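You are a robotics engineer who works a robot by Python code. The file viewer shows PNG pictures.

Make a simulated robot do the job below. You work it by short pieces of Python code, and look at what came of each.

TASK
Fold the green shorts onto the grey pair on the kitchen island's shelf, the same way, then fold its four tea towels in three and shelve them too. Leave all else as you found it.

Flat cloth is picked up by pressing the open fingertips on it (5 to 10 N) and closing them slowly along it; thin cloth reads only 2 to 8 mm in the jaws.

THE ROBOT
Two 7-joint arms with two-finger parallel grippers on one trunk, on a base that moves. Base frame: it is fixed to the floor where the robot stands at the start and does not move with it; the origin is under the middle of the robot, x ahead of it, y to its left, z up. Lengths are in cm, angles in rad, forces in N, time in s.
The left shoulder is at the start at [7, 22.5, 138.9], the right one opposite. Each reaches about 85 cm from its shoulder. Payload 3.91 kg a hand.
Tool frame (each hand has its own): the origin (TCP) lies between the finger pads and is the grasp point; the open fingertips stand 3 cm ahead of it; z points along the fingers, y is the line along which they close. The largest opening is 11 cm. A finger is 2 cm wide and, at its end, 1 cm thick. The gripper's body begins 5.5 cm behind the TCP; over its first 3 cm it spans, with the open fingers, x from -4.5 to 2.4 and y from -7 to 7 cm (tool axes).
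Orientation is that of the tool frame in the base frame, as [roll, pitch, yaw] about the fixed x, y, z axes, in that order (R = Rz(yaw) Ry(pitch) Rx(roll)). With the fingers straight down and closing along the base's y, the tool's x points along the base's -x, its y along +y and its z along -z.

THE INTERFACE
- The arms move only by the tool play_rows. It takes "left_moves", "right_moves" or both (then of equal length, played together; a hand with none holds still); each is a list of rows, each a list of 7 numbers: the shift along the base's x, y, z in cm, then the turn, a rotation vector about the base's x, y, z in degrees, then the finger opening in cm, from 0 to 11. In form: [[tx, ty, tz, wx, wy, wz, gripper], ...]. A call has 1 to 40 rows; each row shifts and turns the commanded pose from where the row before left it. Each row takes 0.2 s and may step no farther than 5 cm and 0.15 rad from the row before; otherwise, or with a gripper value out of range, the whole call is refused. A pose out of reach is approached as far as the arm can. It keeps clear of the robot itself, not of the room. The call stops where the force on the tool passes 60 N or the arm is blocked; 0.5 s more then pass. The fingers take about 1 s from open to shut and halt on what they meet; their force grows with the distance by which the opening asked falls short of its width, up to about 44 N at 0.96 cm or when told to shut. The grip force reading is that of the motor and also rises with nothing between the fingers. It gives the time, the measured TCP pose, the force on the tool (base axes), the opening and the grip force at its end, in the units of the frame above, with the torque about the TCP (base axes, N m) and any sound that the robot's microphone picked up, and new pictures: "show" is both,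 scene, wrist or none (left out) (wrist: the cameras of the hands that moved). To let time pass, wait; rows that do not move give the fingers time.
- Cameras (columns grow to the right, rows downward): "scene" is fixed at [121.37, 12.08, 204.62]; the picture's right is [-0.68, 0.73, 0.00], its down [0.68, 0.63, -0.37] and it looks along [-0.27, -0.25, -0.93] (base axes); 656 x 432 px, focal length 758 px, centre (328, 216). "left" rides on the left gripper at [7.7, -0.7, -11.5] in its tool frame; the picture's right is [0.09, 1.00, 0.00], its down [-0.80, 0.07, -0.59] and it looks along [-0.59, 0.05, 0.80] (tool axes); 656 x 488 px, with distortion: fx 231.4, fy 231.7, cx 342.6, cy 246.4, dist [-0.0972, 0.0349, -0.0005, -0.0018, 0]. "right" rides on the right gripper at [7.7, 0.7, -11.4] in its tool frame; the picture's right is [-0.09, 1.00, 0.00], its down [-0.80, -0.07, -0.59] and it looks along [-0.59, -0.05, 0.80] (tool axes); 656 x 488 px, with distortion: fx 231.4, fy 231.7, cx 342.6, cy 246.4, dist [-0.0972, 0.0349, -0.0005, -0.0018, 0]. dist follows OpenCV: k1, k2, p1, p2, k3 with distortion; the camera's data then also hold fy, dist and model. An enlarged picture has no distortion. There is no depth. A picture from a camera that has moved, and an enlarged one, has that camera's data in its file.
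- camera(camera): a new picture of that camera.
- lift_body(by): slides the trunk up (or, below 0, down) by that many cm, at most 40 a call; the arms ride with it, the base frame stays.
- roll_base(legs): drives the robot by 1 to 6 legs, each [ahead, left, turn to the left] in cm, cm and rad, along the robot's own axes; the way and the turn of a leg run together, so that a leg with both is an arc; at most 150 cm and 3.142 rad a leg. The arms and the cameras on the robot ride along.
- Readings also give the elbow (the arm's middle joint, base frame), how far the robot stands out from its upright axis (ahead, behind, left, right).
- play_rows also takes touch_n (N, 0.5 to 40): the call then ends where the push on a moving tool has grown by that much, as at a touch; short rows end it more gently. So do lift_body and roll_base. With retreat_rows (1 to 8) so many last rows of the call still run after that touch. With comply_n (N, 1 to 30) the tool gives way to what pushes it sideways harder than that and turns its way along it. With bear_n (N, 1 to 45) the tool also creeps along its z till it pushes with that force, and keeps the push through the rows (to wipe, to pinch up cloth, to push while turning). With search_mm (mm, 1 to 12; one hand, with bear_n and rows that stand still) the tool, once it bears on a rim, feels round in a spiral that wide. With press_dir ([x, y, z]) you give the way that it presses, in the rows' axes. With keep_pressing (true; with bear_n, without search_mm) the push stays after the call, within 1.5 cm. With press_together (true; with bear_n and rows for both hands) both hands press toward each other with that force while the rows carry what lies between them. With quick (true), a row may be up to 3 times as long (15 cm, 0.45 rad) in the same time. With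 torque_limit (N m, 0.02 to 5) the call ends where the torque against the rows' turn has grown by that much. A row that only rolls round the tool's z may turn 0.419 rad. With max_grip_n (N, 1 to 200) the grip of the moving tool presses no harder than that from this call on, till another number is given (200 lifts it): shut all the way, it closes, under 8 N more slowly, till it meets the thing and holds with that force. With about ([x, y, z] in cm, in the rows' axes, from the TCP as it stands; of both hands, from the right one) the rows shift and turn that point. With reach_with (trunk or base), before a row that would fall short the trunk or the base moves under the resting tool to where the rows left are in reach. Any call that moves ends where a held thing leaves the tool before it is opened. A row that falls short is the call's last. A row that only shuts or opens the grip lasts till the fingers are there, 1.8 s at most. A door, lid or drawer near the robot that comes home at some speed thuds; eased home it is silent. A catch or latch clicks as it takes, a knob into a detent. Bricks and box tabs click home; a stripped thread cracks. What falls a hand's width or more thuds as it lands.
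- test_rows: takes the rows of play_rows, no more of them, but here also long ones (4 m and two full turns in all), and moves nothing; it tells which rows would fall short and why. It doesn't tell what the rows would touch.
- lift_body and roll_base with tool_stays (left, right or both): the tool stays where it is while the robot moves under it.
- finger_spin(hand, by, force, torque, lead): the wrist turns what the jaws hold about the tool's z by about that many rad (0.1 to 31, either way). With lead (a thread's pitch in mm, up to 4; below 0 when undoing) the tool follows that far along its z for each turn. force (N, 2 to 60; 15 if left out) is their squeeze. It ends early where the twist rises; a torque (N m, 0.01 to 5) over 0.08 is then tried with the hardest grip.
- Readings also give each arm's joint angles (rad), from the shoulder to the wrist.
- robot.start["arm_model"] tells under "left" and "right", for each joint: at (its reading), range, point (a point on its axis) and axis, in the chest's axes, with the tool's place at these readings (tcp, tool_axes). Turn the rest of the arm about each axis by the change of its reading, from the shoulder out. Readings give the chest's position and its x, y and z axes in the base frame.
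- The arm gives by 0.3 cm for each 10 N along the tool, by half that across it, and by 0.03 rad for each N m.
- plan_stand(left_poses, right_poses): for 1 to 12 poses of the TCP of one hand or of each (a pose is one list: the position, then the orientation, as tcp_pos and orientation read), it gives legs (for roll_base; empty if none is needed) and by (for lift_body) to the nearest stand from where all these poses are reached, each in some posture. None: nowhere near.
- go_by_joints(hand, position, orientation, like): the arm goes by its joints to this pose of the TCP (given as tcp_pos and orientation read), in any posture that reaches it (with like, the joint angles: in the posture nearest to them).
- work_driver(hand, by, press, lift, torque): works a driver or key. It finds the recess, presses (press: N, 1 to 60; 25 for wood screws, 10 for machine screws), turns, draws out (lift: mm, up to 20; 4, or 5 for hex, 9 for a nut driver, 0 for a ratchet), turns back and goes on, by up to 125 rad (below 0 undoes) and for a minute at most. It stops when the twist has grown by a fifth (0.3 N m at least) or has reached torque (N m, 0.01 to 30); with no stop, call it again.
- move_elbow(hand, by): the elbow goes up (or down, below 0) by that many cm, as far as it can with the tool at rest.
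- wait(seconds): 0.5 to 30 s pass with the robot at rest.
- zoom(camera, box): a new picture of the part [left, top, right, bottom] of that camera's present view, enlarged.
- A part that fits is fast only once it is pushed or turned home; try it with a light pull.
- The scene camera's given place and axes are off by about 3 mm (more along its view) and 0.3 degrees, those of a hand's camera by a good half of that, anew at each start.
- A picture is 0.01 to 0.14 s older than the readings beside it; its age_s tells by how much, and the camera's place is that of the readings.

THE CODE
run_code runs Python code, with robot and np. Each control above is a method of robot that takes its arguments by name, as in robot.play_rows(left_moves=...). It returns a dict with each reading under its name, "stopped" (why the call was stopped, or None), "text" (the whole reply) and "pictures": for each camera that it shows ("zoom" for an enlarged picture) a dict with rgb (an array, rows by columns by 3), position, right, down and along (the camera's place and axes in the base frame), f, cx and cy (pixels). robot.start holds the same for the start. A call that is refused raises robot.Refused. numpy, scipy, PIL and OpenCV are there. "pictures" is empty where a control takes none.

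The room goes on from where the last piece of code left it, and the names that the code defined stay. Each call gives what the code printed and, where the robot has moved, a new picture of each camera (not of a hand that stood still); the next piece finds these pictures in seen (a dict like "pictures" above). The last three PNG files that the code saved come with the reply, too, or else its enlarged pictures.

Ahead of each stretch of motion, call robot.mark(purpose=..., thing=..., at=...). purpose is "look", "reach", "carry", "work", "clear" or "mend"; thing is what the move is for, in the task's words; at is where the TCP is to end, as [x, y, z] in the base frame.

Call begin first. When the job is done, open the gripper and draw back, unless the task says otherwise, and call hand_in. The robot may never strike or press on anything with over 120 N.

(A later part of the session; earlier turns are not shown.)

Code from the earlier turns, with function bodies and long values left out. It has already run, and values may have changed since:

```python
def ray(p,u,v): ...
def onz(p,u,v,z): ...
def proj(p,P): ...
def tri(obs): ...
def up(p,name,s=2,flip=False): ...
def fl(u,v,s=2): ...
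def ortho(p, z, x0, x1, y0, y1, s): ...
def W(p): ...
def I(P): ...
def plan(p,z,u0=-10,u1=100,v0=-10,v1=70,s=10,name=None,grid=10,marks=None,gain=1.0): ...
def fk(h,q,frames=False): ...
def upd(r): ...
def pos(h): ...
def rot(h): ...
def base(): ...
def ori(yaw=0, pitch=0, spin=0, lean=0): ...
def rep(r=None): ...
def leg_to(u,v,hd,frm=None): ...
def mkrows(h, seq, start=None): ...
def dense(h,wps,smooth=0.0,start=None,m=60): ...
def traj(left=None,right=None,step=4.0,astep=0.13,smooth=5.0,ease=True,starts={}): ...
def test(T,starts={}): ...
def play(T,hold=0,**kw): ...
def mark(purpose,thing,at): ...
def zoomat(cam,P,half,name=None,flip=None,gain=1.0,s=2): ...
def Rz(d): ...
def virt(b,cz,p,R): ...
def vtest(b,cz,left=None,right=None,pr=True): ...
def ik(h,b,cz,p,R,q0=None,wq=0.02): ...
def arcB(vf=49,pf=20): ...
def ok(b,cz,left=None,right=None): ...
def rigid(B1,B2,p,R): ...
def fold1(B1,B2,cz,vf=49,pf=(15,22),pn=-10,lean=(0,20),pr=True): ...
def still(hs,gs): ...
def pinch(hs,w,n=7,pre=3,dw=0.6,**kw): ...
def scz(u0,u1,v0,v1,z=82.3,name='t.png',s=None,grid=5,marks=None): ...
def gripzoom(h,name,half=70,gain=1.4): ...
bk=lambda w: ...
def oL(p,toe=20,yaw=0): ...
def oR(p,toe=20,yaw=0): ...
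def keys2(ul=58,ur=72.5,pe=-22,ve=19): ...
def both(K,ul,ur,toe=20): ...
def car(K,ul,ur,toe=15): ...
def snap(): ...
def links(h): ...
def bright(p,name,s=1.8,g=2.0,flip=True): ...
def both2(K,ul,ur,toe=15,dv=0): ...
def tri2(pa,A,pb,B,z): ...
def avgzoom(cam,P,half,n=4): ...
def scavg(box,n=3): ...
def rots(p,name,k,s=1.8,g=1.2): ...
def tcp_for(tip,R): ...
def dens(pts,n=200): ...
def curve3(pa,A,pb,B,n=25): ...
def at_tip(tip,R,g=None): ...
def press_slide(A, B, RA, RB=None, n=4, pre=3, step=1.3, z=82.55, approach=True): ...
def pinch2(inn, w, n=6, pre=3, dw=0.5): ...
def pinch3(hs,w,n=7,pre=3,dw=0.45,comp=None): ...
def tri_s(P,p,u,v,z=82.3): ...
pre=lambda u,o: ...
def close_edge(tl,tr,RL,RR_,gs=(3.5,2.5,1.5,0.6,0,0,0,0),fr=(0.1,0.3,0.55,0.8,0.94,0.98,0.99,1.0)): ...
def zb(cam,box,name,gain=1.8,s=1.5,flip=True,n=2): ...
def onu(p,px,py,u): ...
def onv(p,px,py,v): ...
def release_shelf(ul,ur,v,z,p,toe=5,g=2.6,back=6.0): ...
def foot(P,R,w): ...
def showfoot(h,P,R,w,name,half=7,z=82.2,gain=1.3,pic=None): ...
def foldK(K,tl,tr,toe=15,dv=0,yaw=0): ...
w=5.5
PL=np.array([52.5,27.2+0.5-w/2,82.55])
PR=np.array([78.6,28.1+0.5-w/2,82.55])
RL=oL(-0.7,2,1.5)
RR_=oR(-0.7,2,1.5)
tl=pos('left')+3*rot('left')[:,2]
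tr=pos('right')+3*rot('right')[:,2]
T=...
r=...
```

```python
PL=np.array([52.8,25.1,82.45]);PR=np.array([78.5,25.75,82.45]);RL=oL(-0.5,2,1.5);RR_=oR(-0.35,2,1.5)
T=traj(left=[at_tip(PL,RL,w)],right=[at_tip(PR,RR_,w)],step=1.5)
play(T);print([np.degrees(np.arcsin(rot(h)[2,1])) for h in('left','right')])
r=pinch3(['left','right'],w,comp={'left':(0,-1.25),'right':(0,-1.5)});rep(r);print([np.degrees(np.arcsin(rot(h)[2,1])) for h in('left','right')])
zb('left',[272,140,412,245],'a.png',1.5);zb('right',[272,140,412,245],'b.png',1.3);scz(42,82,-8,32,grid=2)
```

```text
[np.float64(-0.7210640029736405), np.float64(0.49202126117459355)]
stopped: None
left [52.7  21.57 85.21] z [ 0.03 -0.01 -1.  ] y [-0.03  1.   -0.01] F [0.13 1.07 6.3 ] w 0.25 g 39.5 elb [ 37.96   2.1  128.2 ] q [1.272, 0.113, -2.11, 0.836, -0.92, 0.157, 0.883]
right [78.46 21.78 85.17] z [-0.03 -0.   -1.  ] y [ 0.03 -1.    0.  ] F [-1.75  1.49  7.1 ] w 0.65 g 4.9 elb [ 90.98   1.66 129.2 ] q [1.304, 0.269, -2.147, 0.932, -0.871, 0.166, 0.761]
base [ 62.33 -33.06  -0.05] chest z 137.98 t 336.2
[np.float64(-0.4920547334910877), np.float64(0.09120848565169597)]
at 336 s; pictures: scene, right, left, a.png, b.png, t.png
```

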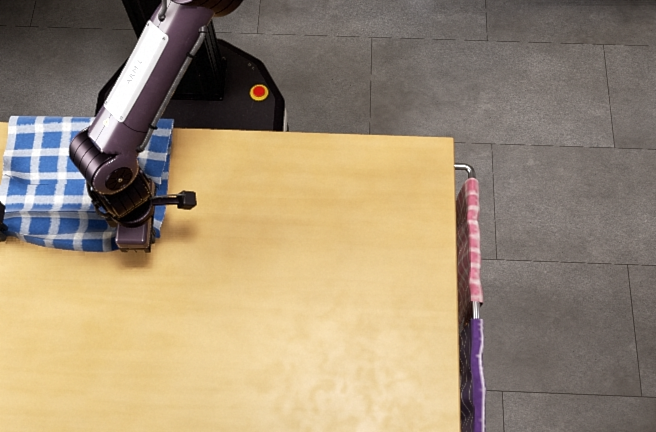

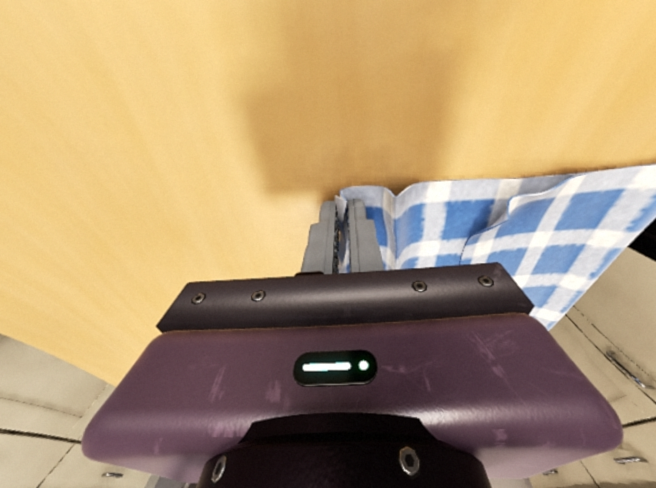

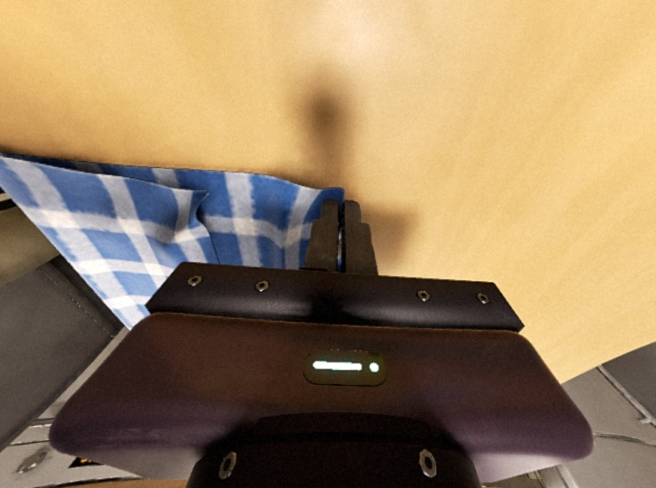

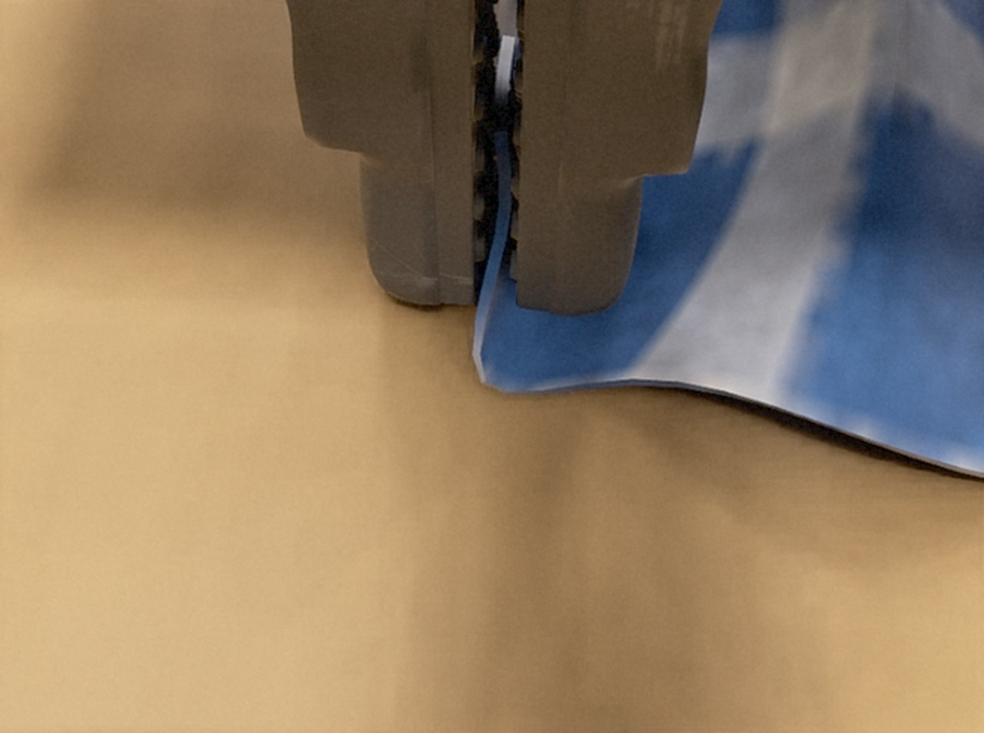

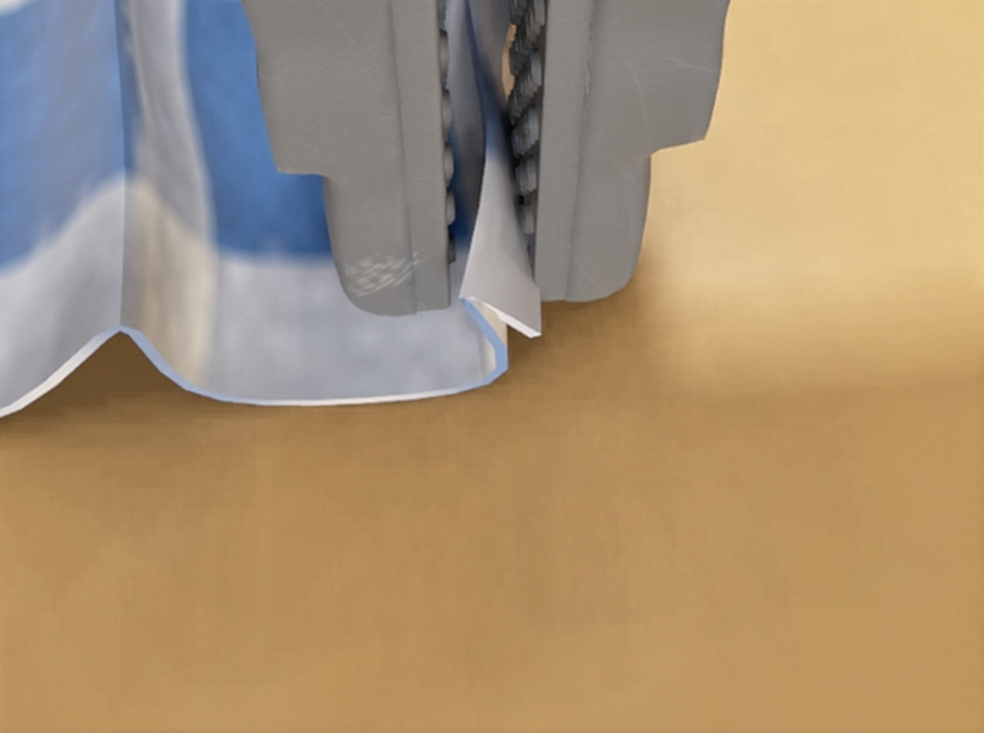

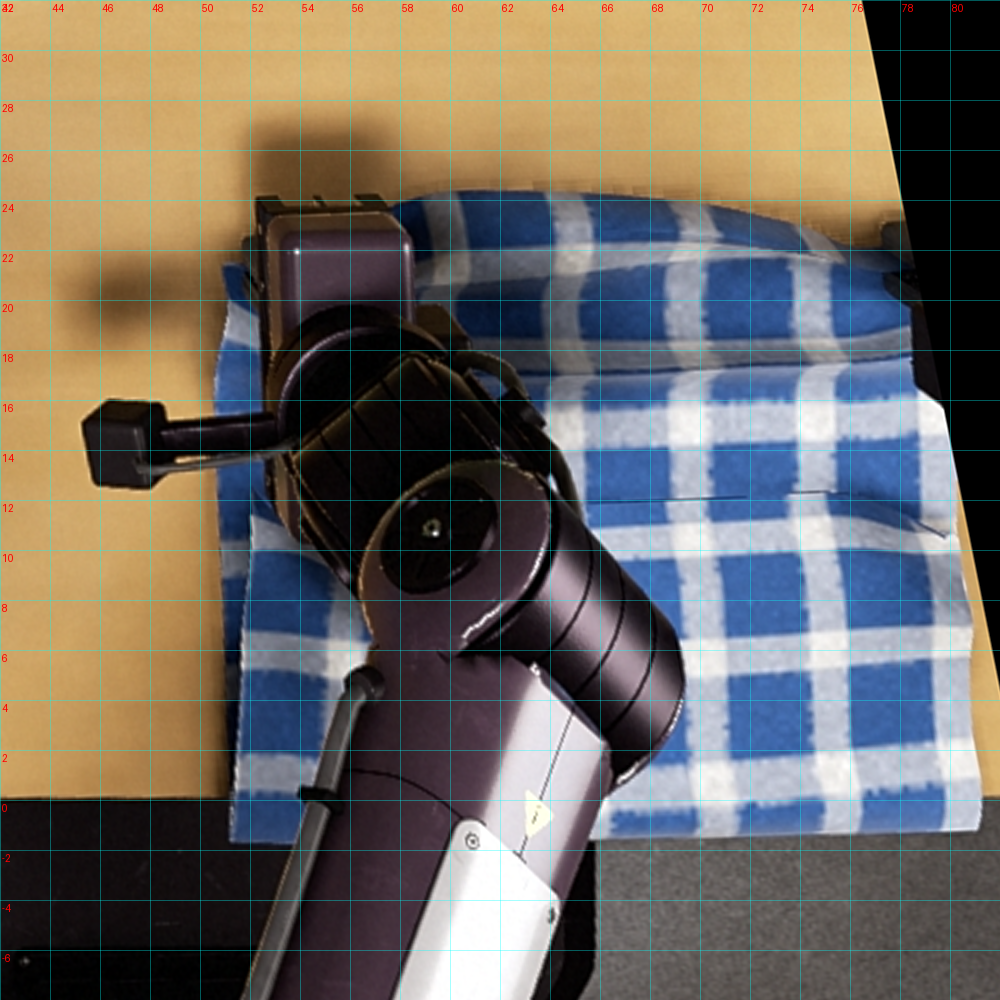

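```python
mark('work','blue tea towel',[53,1.3,85.6])
Kf=[(21.2,83.6,2,0),(18,87.3,12,0),(12.5,89,26,0),(7,87,40,0),(3.75,83.9,47,0)]
F=dict(left=[at_tip([52.8+0.5*k/4,v-0.06*k,z],oL(p,2+k),g) for k,(v,z,p,g) in enumerate(Kf)],right=[at_tip([78.4+0.6*k/4,v+0.06*k,z],oR(p,2+k),g) for k,(v,z,p,g) in enumerate(Kf)])
T=traj(**F,step=2.2,smooth=3);r=test(T)
if 'every' in r['text']:
    r=play(T);rep(r);S=snap();scz(42,82,-8,22,grid=2)
    zb('left',[240,90,460,255],'a.png',1.5);zb('right',[225,90,445,255],'b.png',1.2)
```

```text
TEST every row is in reach
stopped: None
left [53.08  1.42 85.63] z [ 0.11  0.73 -0.68] y [0.   0.68 0.73] F [-2.34 -2.74  0.3 ] w 0.24 g 39.0 elb [ 27.96  -4.22 121.1 ] q [0.977, 0.438, -2.545, 1.777, 0.969, -1.15, -0.058]
right [79.36  1.71 85.5 ] z [-0.11  0.72 -0.68] y [-0.01 -0.69 -0.72] F [-1.41 -1.95 -1.  ] w 0.24 g 45.0 elb [104.69 -10.31 122.5 ] q [0.874, 0.782, -2.398, 1.834, 0.942, -0.855, -0.213]
base [ 62.33 -33.07  -0.05] chest z 137.93 t 340.1
at 340 s; pictures: scene, right, left, t.png, a.png, b.png
```

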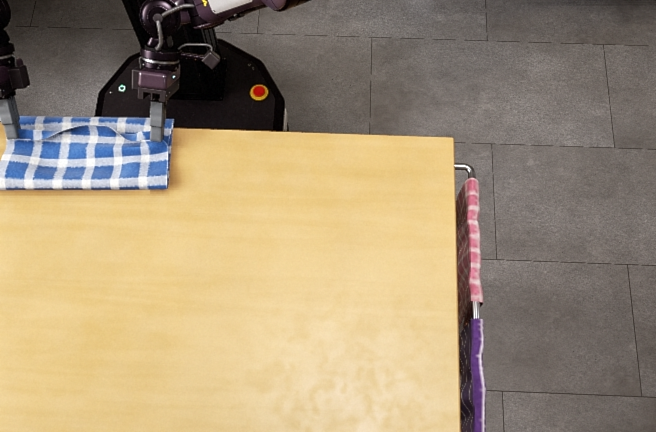

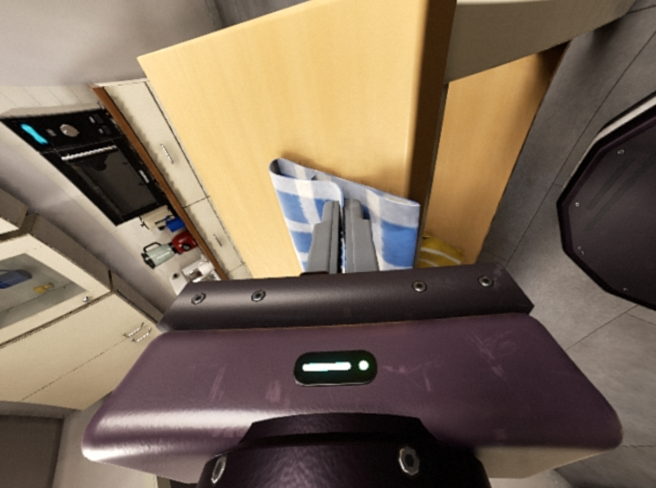

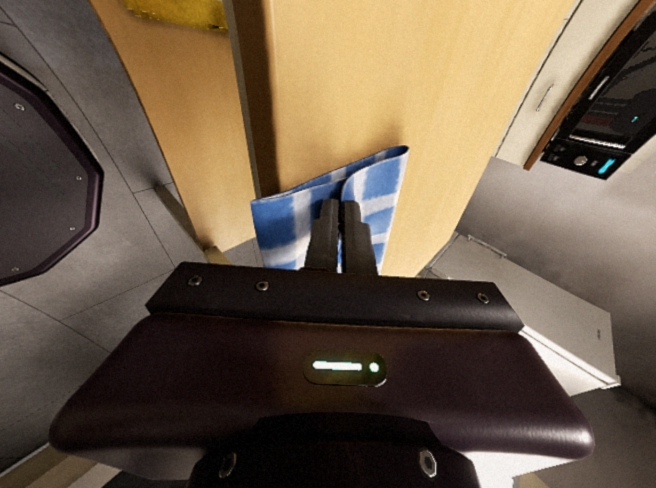

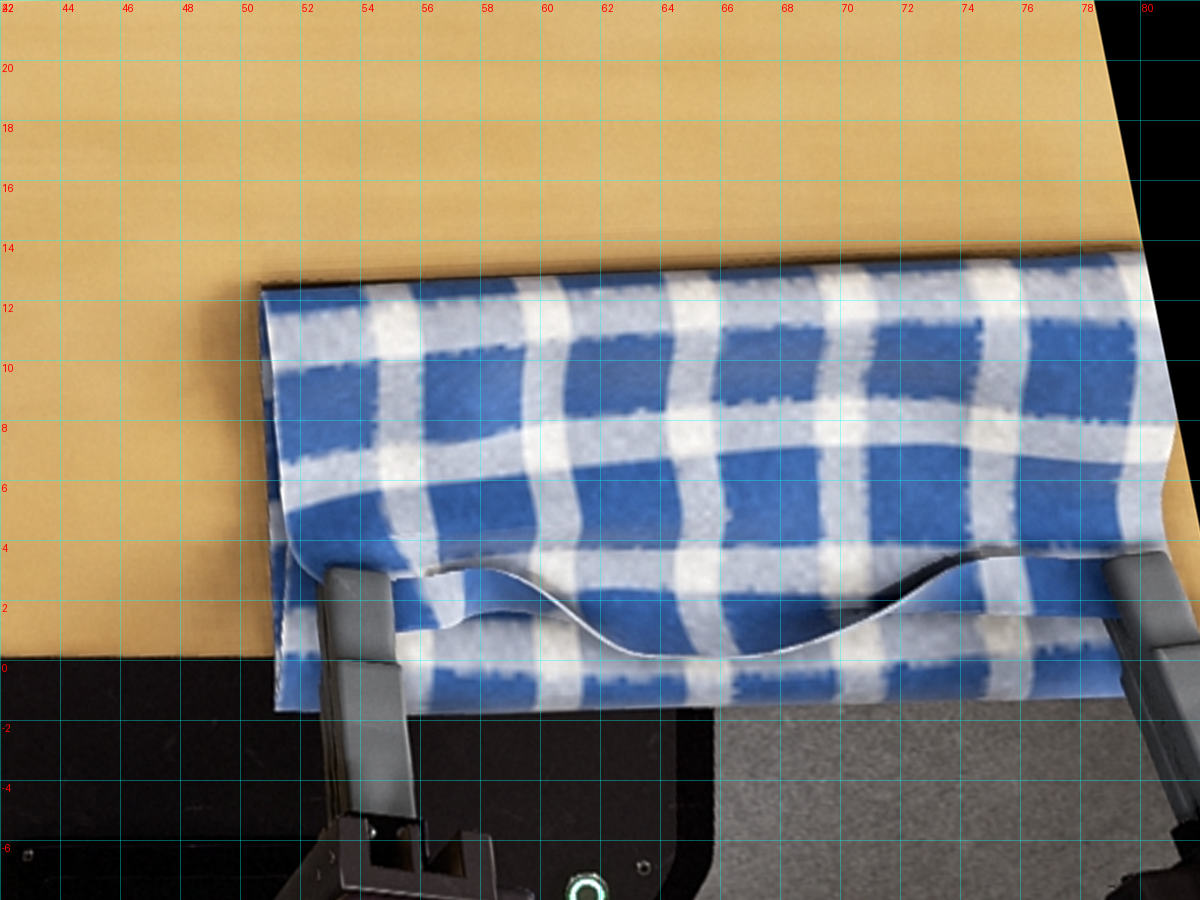

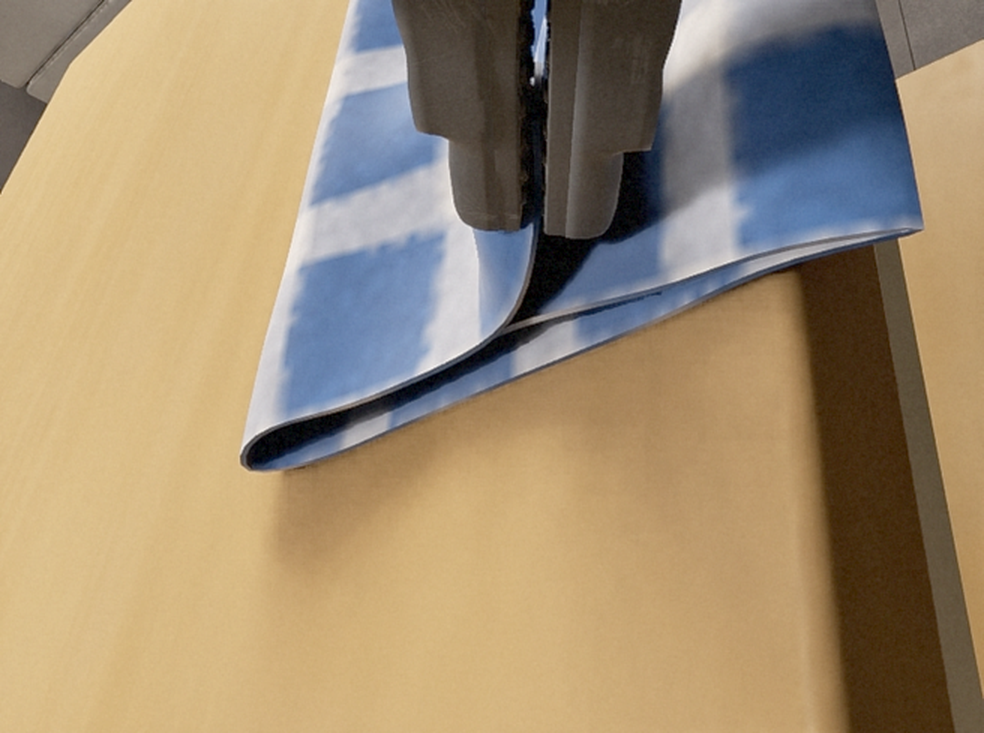

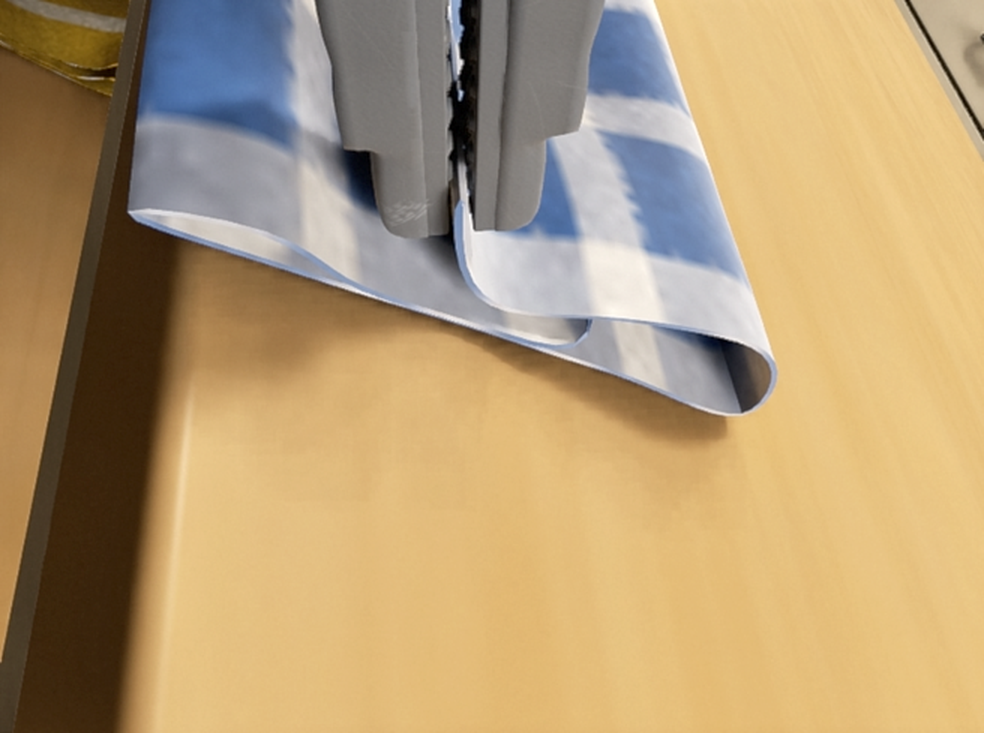

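```python
def tip(h): return pos(h)+3*rot(h)[:,2]
play({'left':[(pos('left')+[0,-0.1,0],rot('left'),0)],'right':[(pos('right')+[0,-0.75,0],rot('right'),0)]})
tl,tr=tip('left'),tip('right');print(tl,tr)
r=press_slide({'left':tl[:2],'right':tr[:2]},{'left':tl[:2]+[0,-1.3],'right':tr[:2]+[-0.1,-1.9]},{'left':rot('left'),'right':rot('right')},n=4,step=0.7,approach=False);rep(r)
S=snap();scz(42,82,-8,22,grid=2)
zb('left',[240,90,460,255],'a.png',1.5);zb('right',[225,90,445,255],'b.png',1.2)
```

```text
[53.34  3.4  83.61] [79.03  3.12 83.46]
stopped: None
left [53.11  0.05 85.19] z [ 0.11  0.73 -0.67] y [0.   0.68 0.73] F [-1.97 -0.16  6.4 ] w 0.24 g 38.9 elb [ 28.63  -4.66 120.1 ] q [0.941, 0.41, -2.573, 1.759, 1.072, -1.157, -0.124]
right [79.23 -0.79 85.22] z [-0.11  0.73 -0.68] y [-0.01 -0.68 -0.73] F [-0.04  2.27  3.6 ] w 0.24 g 43.7 elb [104.48 -11.32 121.1 ] q [0.798, 0.77, -2.403, 1.836, 1.072, -0.843, -0.314]
base [ 62.32 -33.06  -0.05] chest z 137.88 t 342.6
at 343 s; pictures: scene, right, left, t.png, a.png, b.png
```

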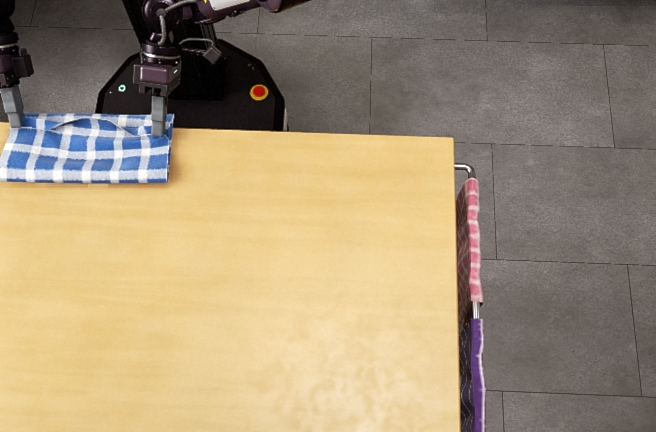

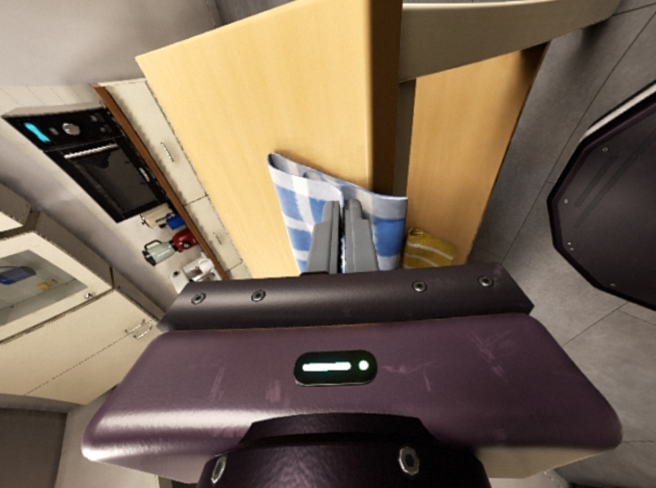

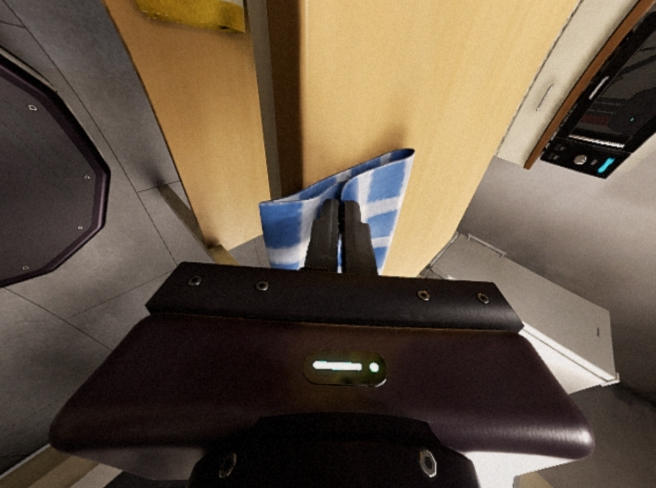

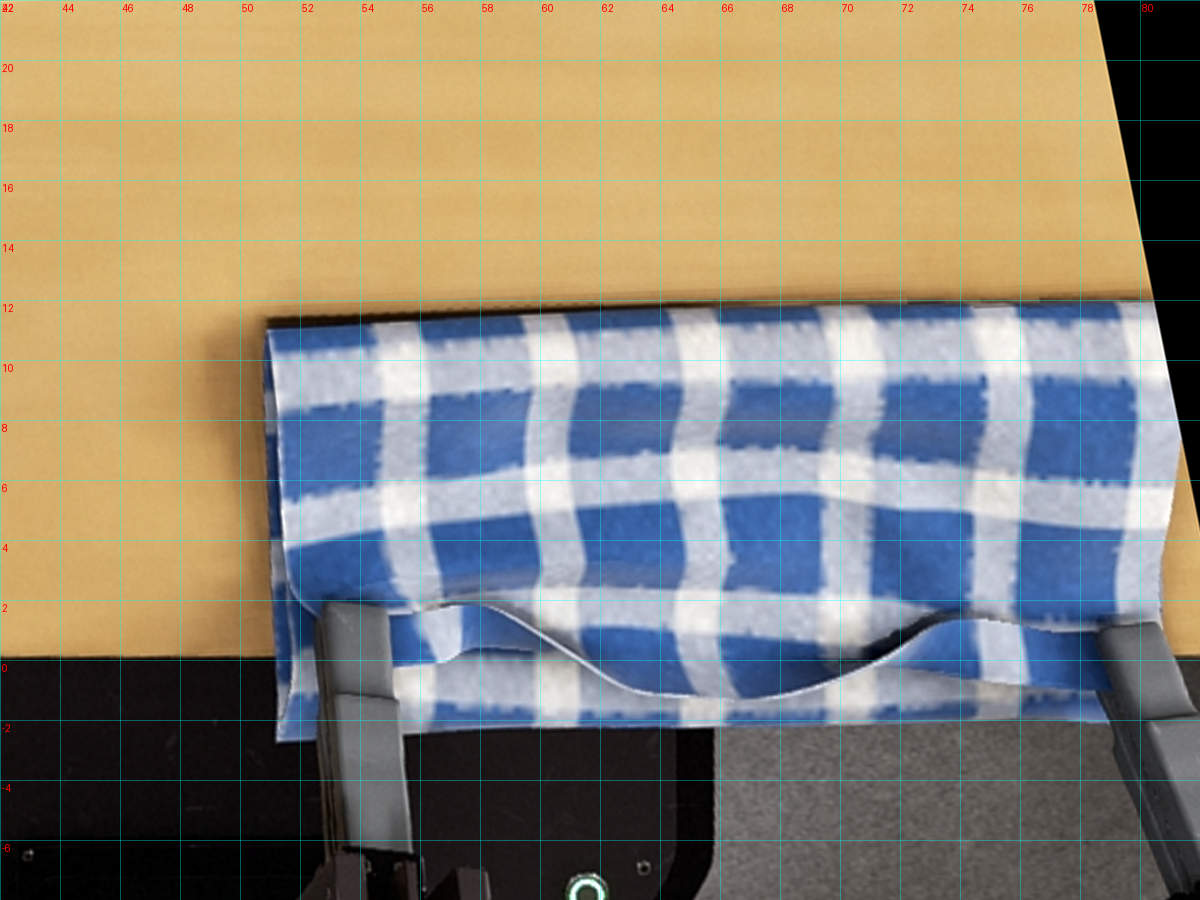

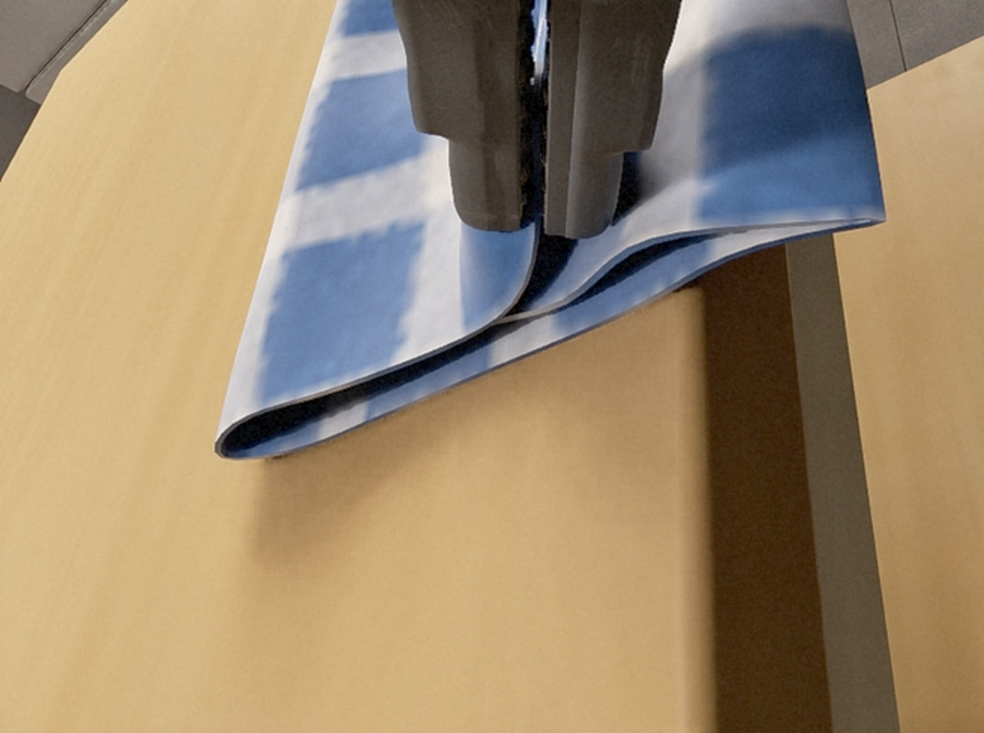

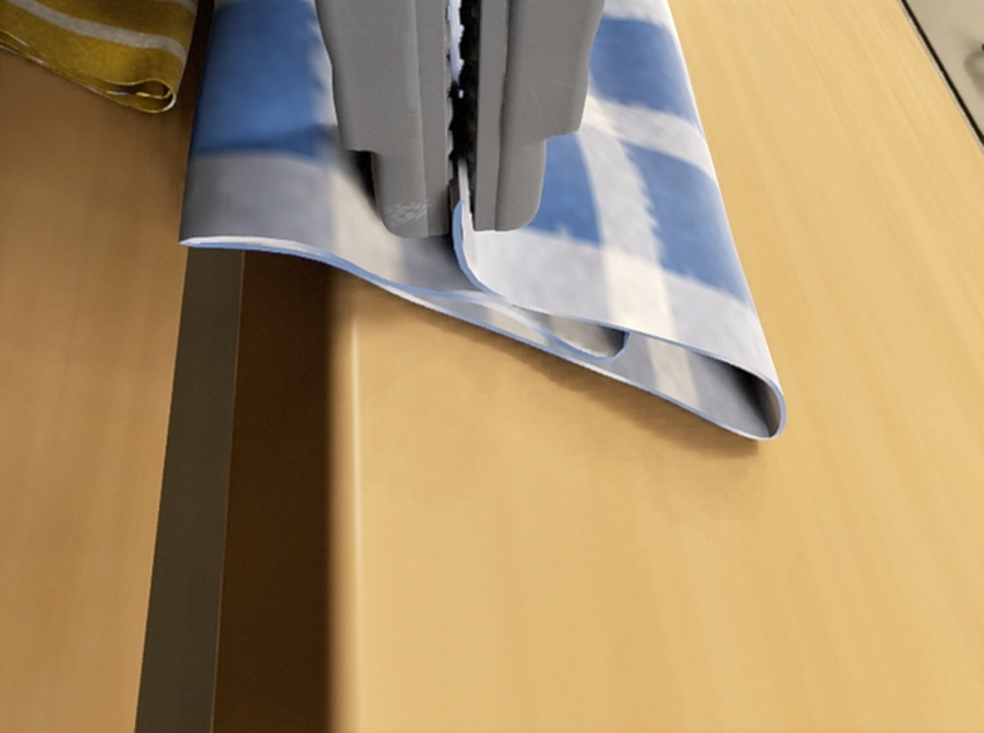

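```python
mark('clear','blue tea towel',[54,-7,87])
D=[(0,0.35,0,0),(0,0.9,1.5,0),(-0.05,1.45,3,0),(-0.15,1.55,3,0),(-0.3,1.6,3,0),(-1.3,1.6,3,2),(-3.3,1.7,3.2,5),(-5.5,2.0,3.6,8),(-6.8,2.3,4,10)]
T={h:[at_tip(tip(h)+[0,dv,dz],o(47+dp,6),g) for dv,dz,g,dp in D] for h,o in(('left',oL),('right',oR))}
r=test(T)
if 'every' in r['text']:
    r=play(T);rep(r);S=snap();scz(42,82,-8,22,grid=2)
    zb('left',[280,90,500,255],'a.png',1.5);zb('right',[185,90,405,255],'b.png',1.2)
```

```text
TEST every row is in reach
stopped: None
left [53.07 -7.15 87.05] z [ 0.1   0.83 -0.55] y [0.   0.55 0.84] F [-2.49 -3.53 -0.2 ] w 4.04 g 0.1 elb [ 24.62 -22.14 112.1 ] q [0.183, 0.583, -1.936, 1.731, 1.463, -0.571, -0.967]
right [79.26 -8.07 86.93] z [-0.11  0.83 -0.55] y [ 0.01 -0.55 -0.83] F [-0.79 -1.69 -0.9 ] w 4.04 g 0.0 elb [104.83 -21.08 116.3 ] q [0.29, 0.798, -2.1, 1.801, 1.45, -0.513, -0.792]
base [ 62.32 -33.06  -0.05] chest z 137.87 t 345.6
at 346 s; pictures: scene, right, left, t.png, a.png, b.png
```

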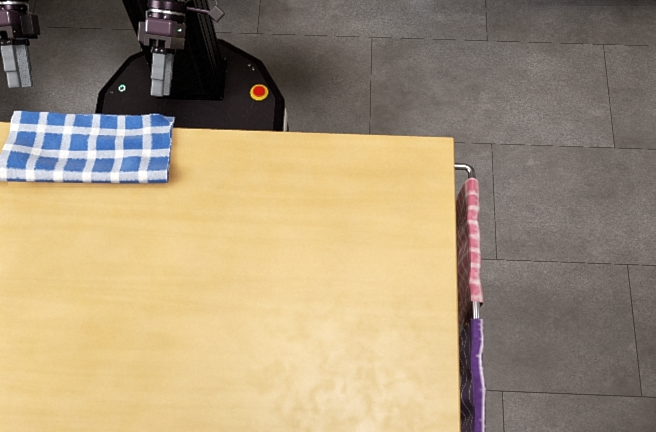

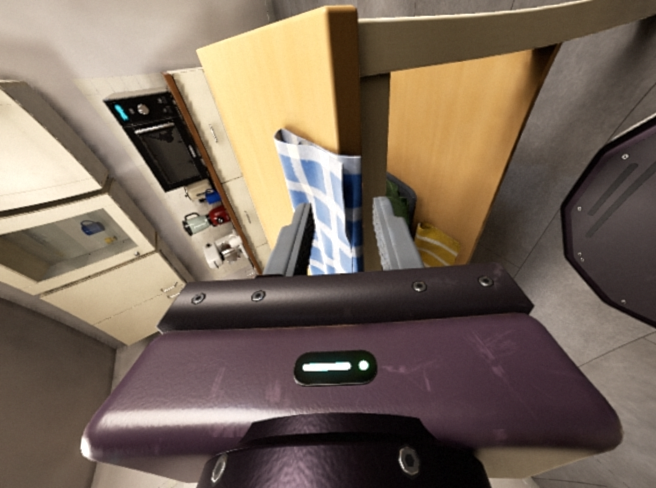

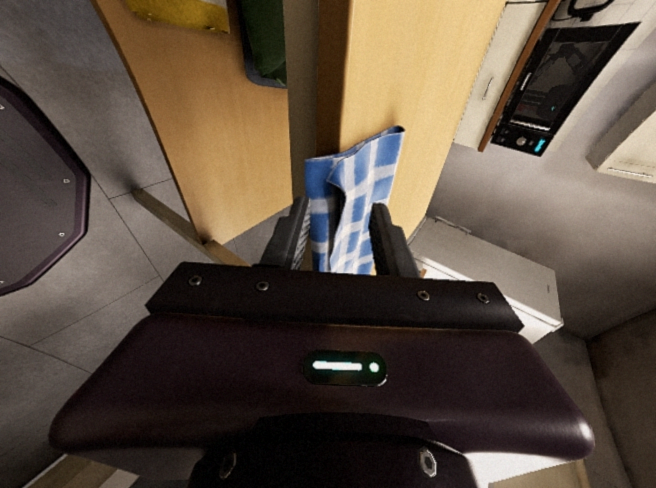

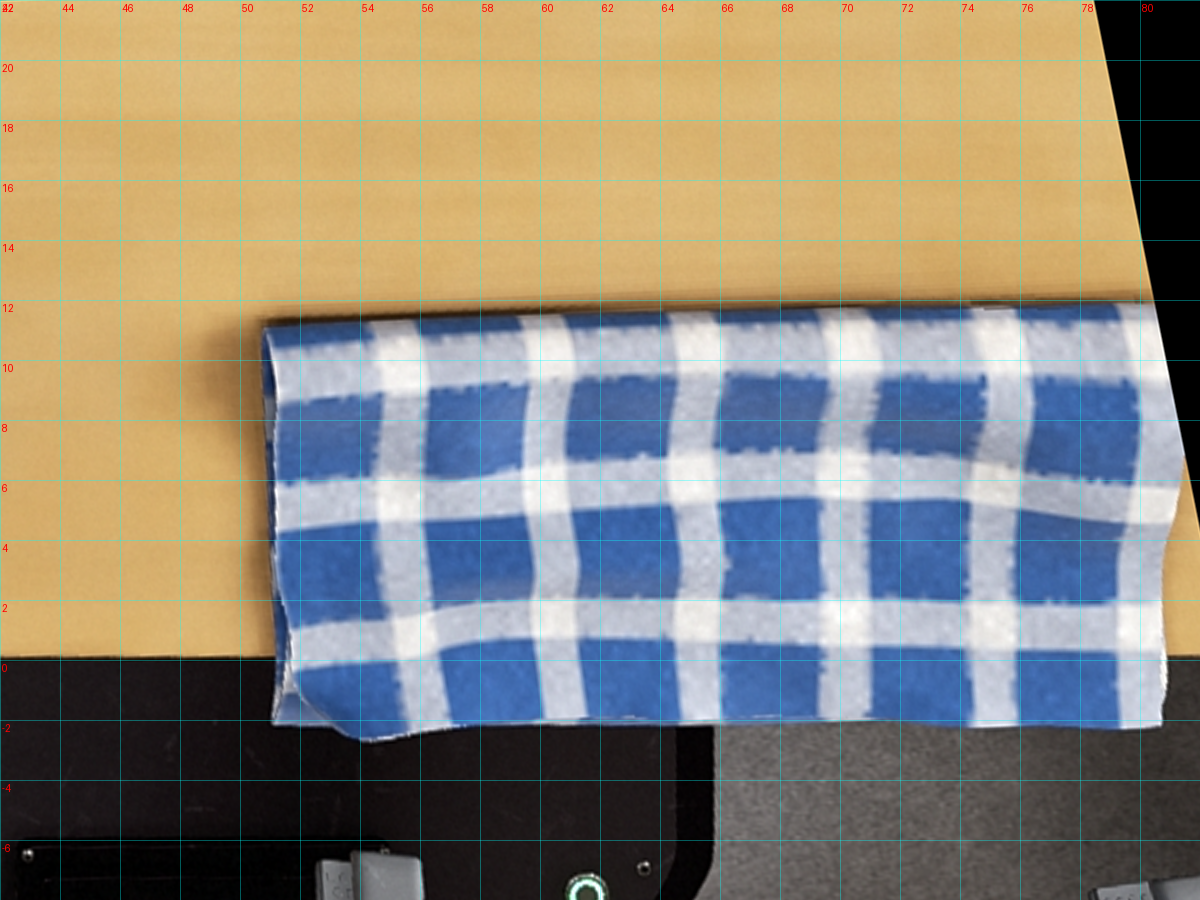

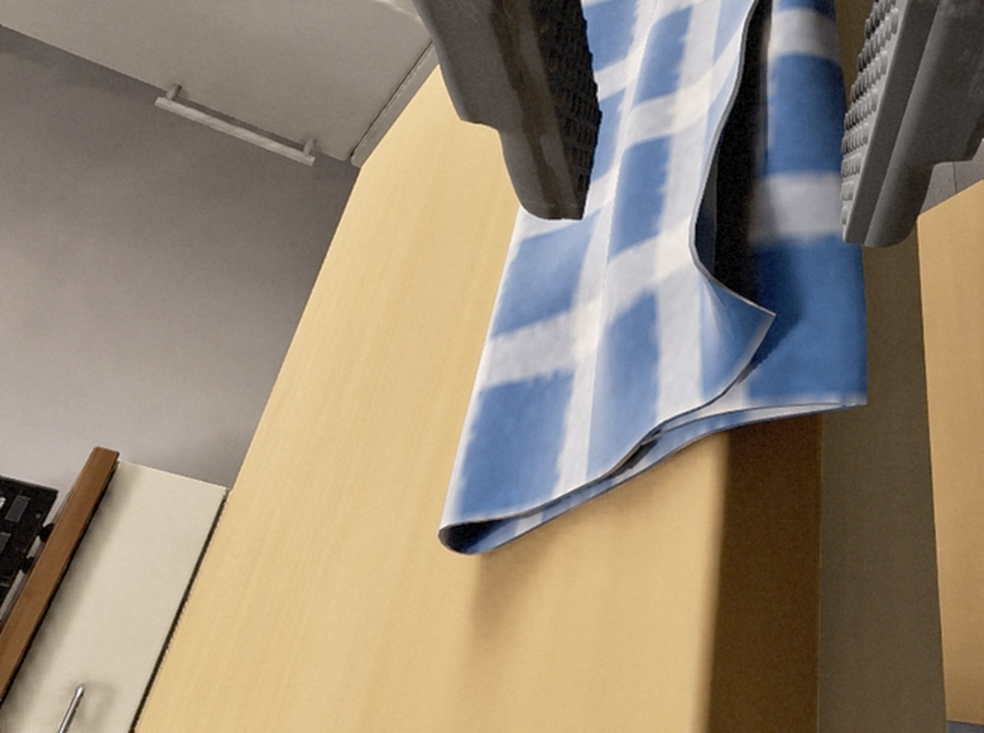

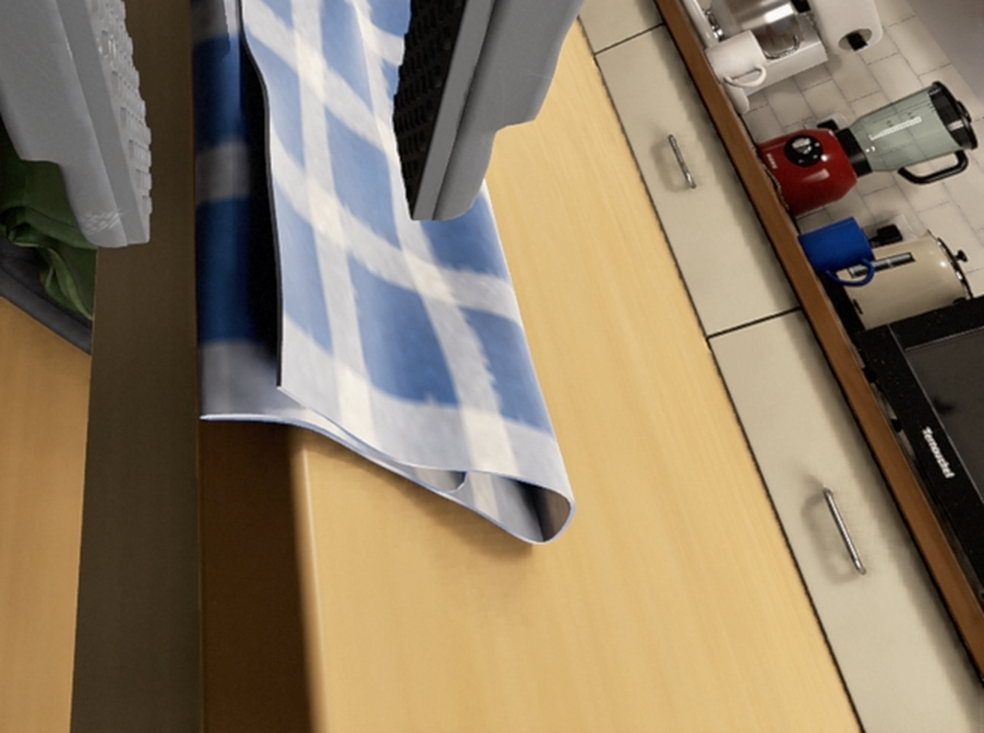

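```python
print(onu(S['left'],306,160,51.2),onu(S['right'],360,157,80.9),onu(S['right'],343,161,80.8),onu(S['left'],345,198,54.5))
mark('reach','blue tea towel',[55.7,-3.5,81.5])
r=upd(robot.roll_base(legs=[leg_to(62.3,-46.8,0)],tool_stays='both'));print(r['stopped'],base())
r=upd(robot.lift_body(by=-18,tool_stays='both'));rep(r)
RL,RR_=oL(110,5),oR(110,5)
T=traj(left=[at_tip([55,-6.8,82.8],oL(82,5),5),at_tip([56,-6.0,80.5],RL,5.5)],right=[at_tip([77.8,-6.8,82.8],oR(82,5),5),at_tip([76.5,-6.0,80.5],RR_,5.5)],smooth=2);r=test(T)
if 'every' in r['text']:
    r=play(T);rep(r);S=snap();gripzoom('left','a.png',100);gripzoom('right','b.png',100,1.1)
```

```text
[51.2  -3.25 80.83] [80.9  -2.37 81.18] [80.8  -1.85 82.51] [54.5  -1.06 83.32]
None [ 62.04 -46.99   0.07]
stopped: None
left [53.05 -6.91 87.05] z [ 0.1   0.83 -0.55] y [-0.    0.55  0.84] F [-1.62 -3.74 -0.5 ] w 4.04 g 0.0 elb [ 20.72 -28.55  99.5 ] q [0.517, 0.742, -1.707, 2.244, 1.375, -0.984, -1.279]
right [79.39 -7.95 86.98] z [-0.11  0.83 -0.55] y [ 0.01 -0.55 -0.83] F [-0.71 -0.84  0.  ] w 4.04 g 0.1 elb [111.27 -31.71 109.2 ] q [0.703, 1.161, -1.902, 2.374, 1.03, -0.855, -0.824]
base [ 62.04 -46.97   0.07] chest z 120.02 t 352.3
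TEST every row is in reach
stopped: None
left [55.73 -8.86 79.41] z [0.09 0.94 0.34] y [ 0.   -0.34  0.94] F [-2.8  -4.05 -0.6 ] w 5.44 g 0.0 elb [ 33.5  -40.38  90.5 ] q [-0.035, 0.265, -1.306, 1.253, 1.466, 0.45, -0.977]
right [76.72 -8.81 79.44] z [-0.09  0.94  0.34] y [-0.    0.34 -0.94] F [ 0.32 -0.4  -0.8 ] w 5.54 g 0.0 elb [ 96.49 -41.31  92.4 ] q [-0.068, 0.473, -1.255, 1.36, 1.466, 0.447, -0.86]
base [ 62.04 -46.97   0.07] chest z 119.92 t 354.7
at 355 s; pictures: scene, right, left, a.png, b.png
```

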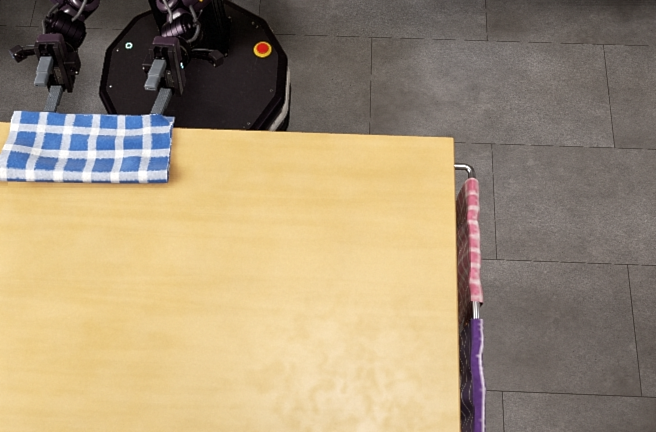

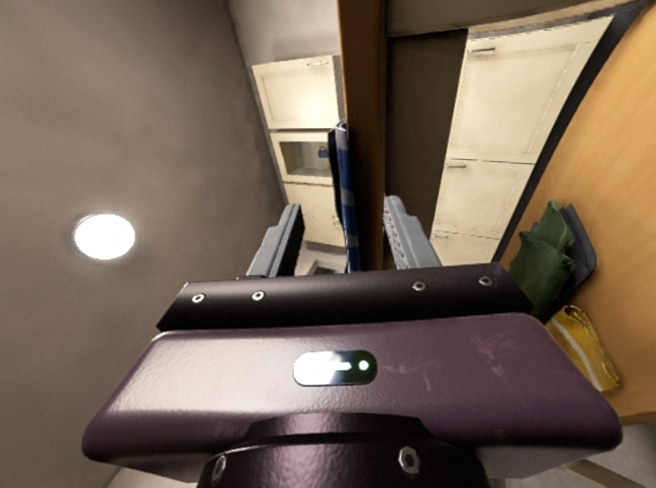

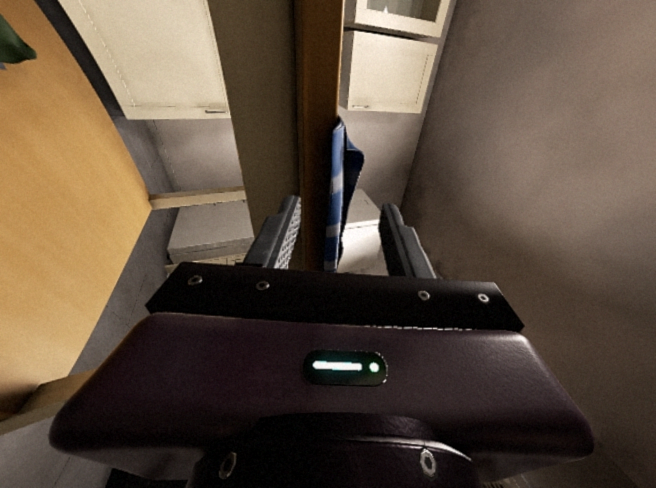

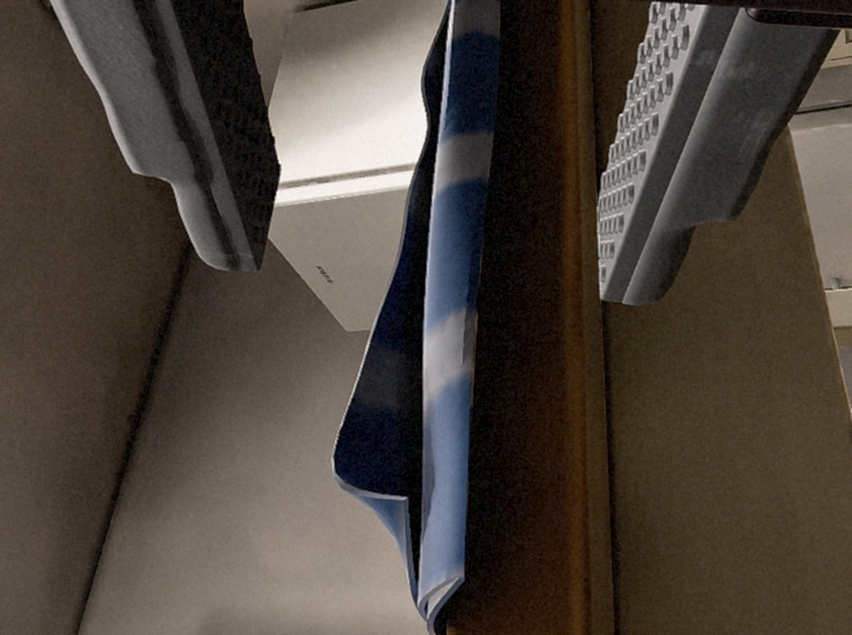

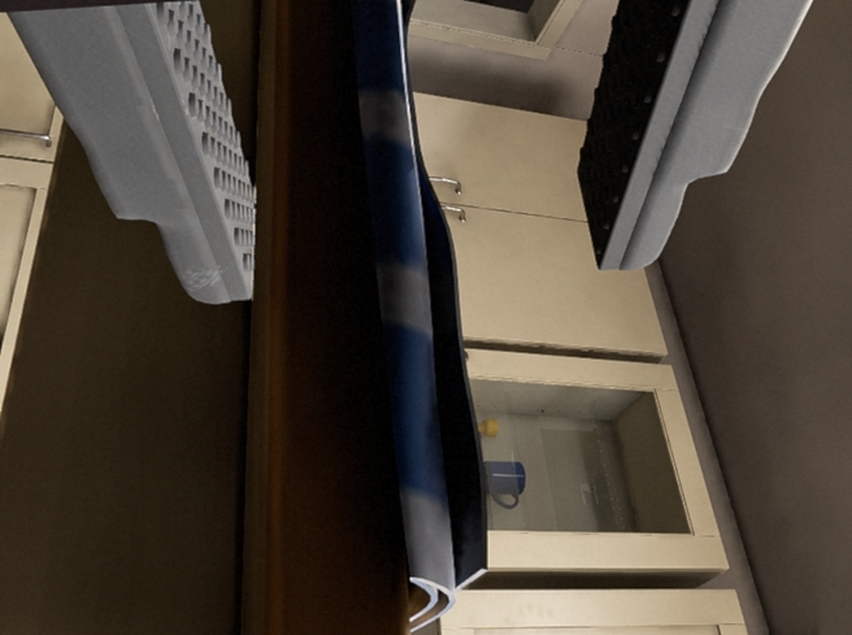

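```python
RL,RR_=oL(101,5),oR(101,5)
T=traj(left=[at_tip([56,-3,81.5],oL(106,5),5.5),at_tip([56,-1.0,82.2],RL,5.5)],right=[at_tip([76.5,-3,81.5],oR(106,5),5.5),at_tip([76.5,-1.0,82.2],RR_,5.5)],step=1.6,smooth=2);r=test(T)
if 'every' in r['text']:
    r=play(T);rep(r);print(tip('left'),tip('right'));S=snap();gripzoom('left','a.png',80);gripzoom('right','b.png',80,1.1);scz(42,82,-10,16,grid=2)
```

```text
TEST every row is in reach
stopped: None
left [55.77 -3.91 81.73] z [0.09 0.98 0.19] y [-0.   -0.19  0.98] F [-2.12 -3.71 -2.2 ] w 5.44 g 0.0 elb [ 30.94 -41.22  91.2 ] q [-0.077, 0.349, -1.131, 1.543, 1.148, 0.291, -1.203]
right [76.73 -3.98 81.61] z [-0.09  0.98  0.19] y [ 0.    0.19 -0.98] F [ 0.3  -0.26 -0.8 ] w 5.54 g 0.1 elb [ 98.9  -42.19  93.7 ] q [-0.119, 0.559, -1.07, 1.627, 1.147, 0.29, -1.068]
base [ 62.04 -46.97   0.07] chest z 119.94 t 356.2
[56.04 -0.97 82.29] [76.47 -1.04 82.18]
at 356 s; pictures: scene, right, left, a.png, b.png, t.png
```

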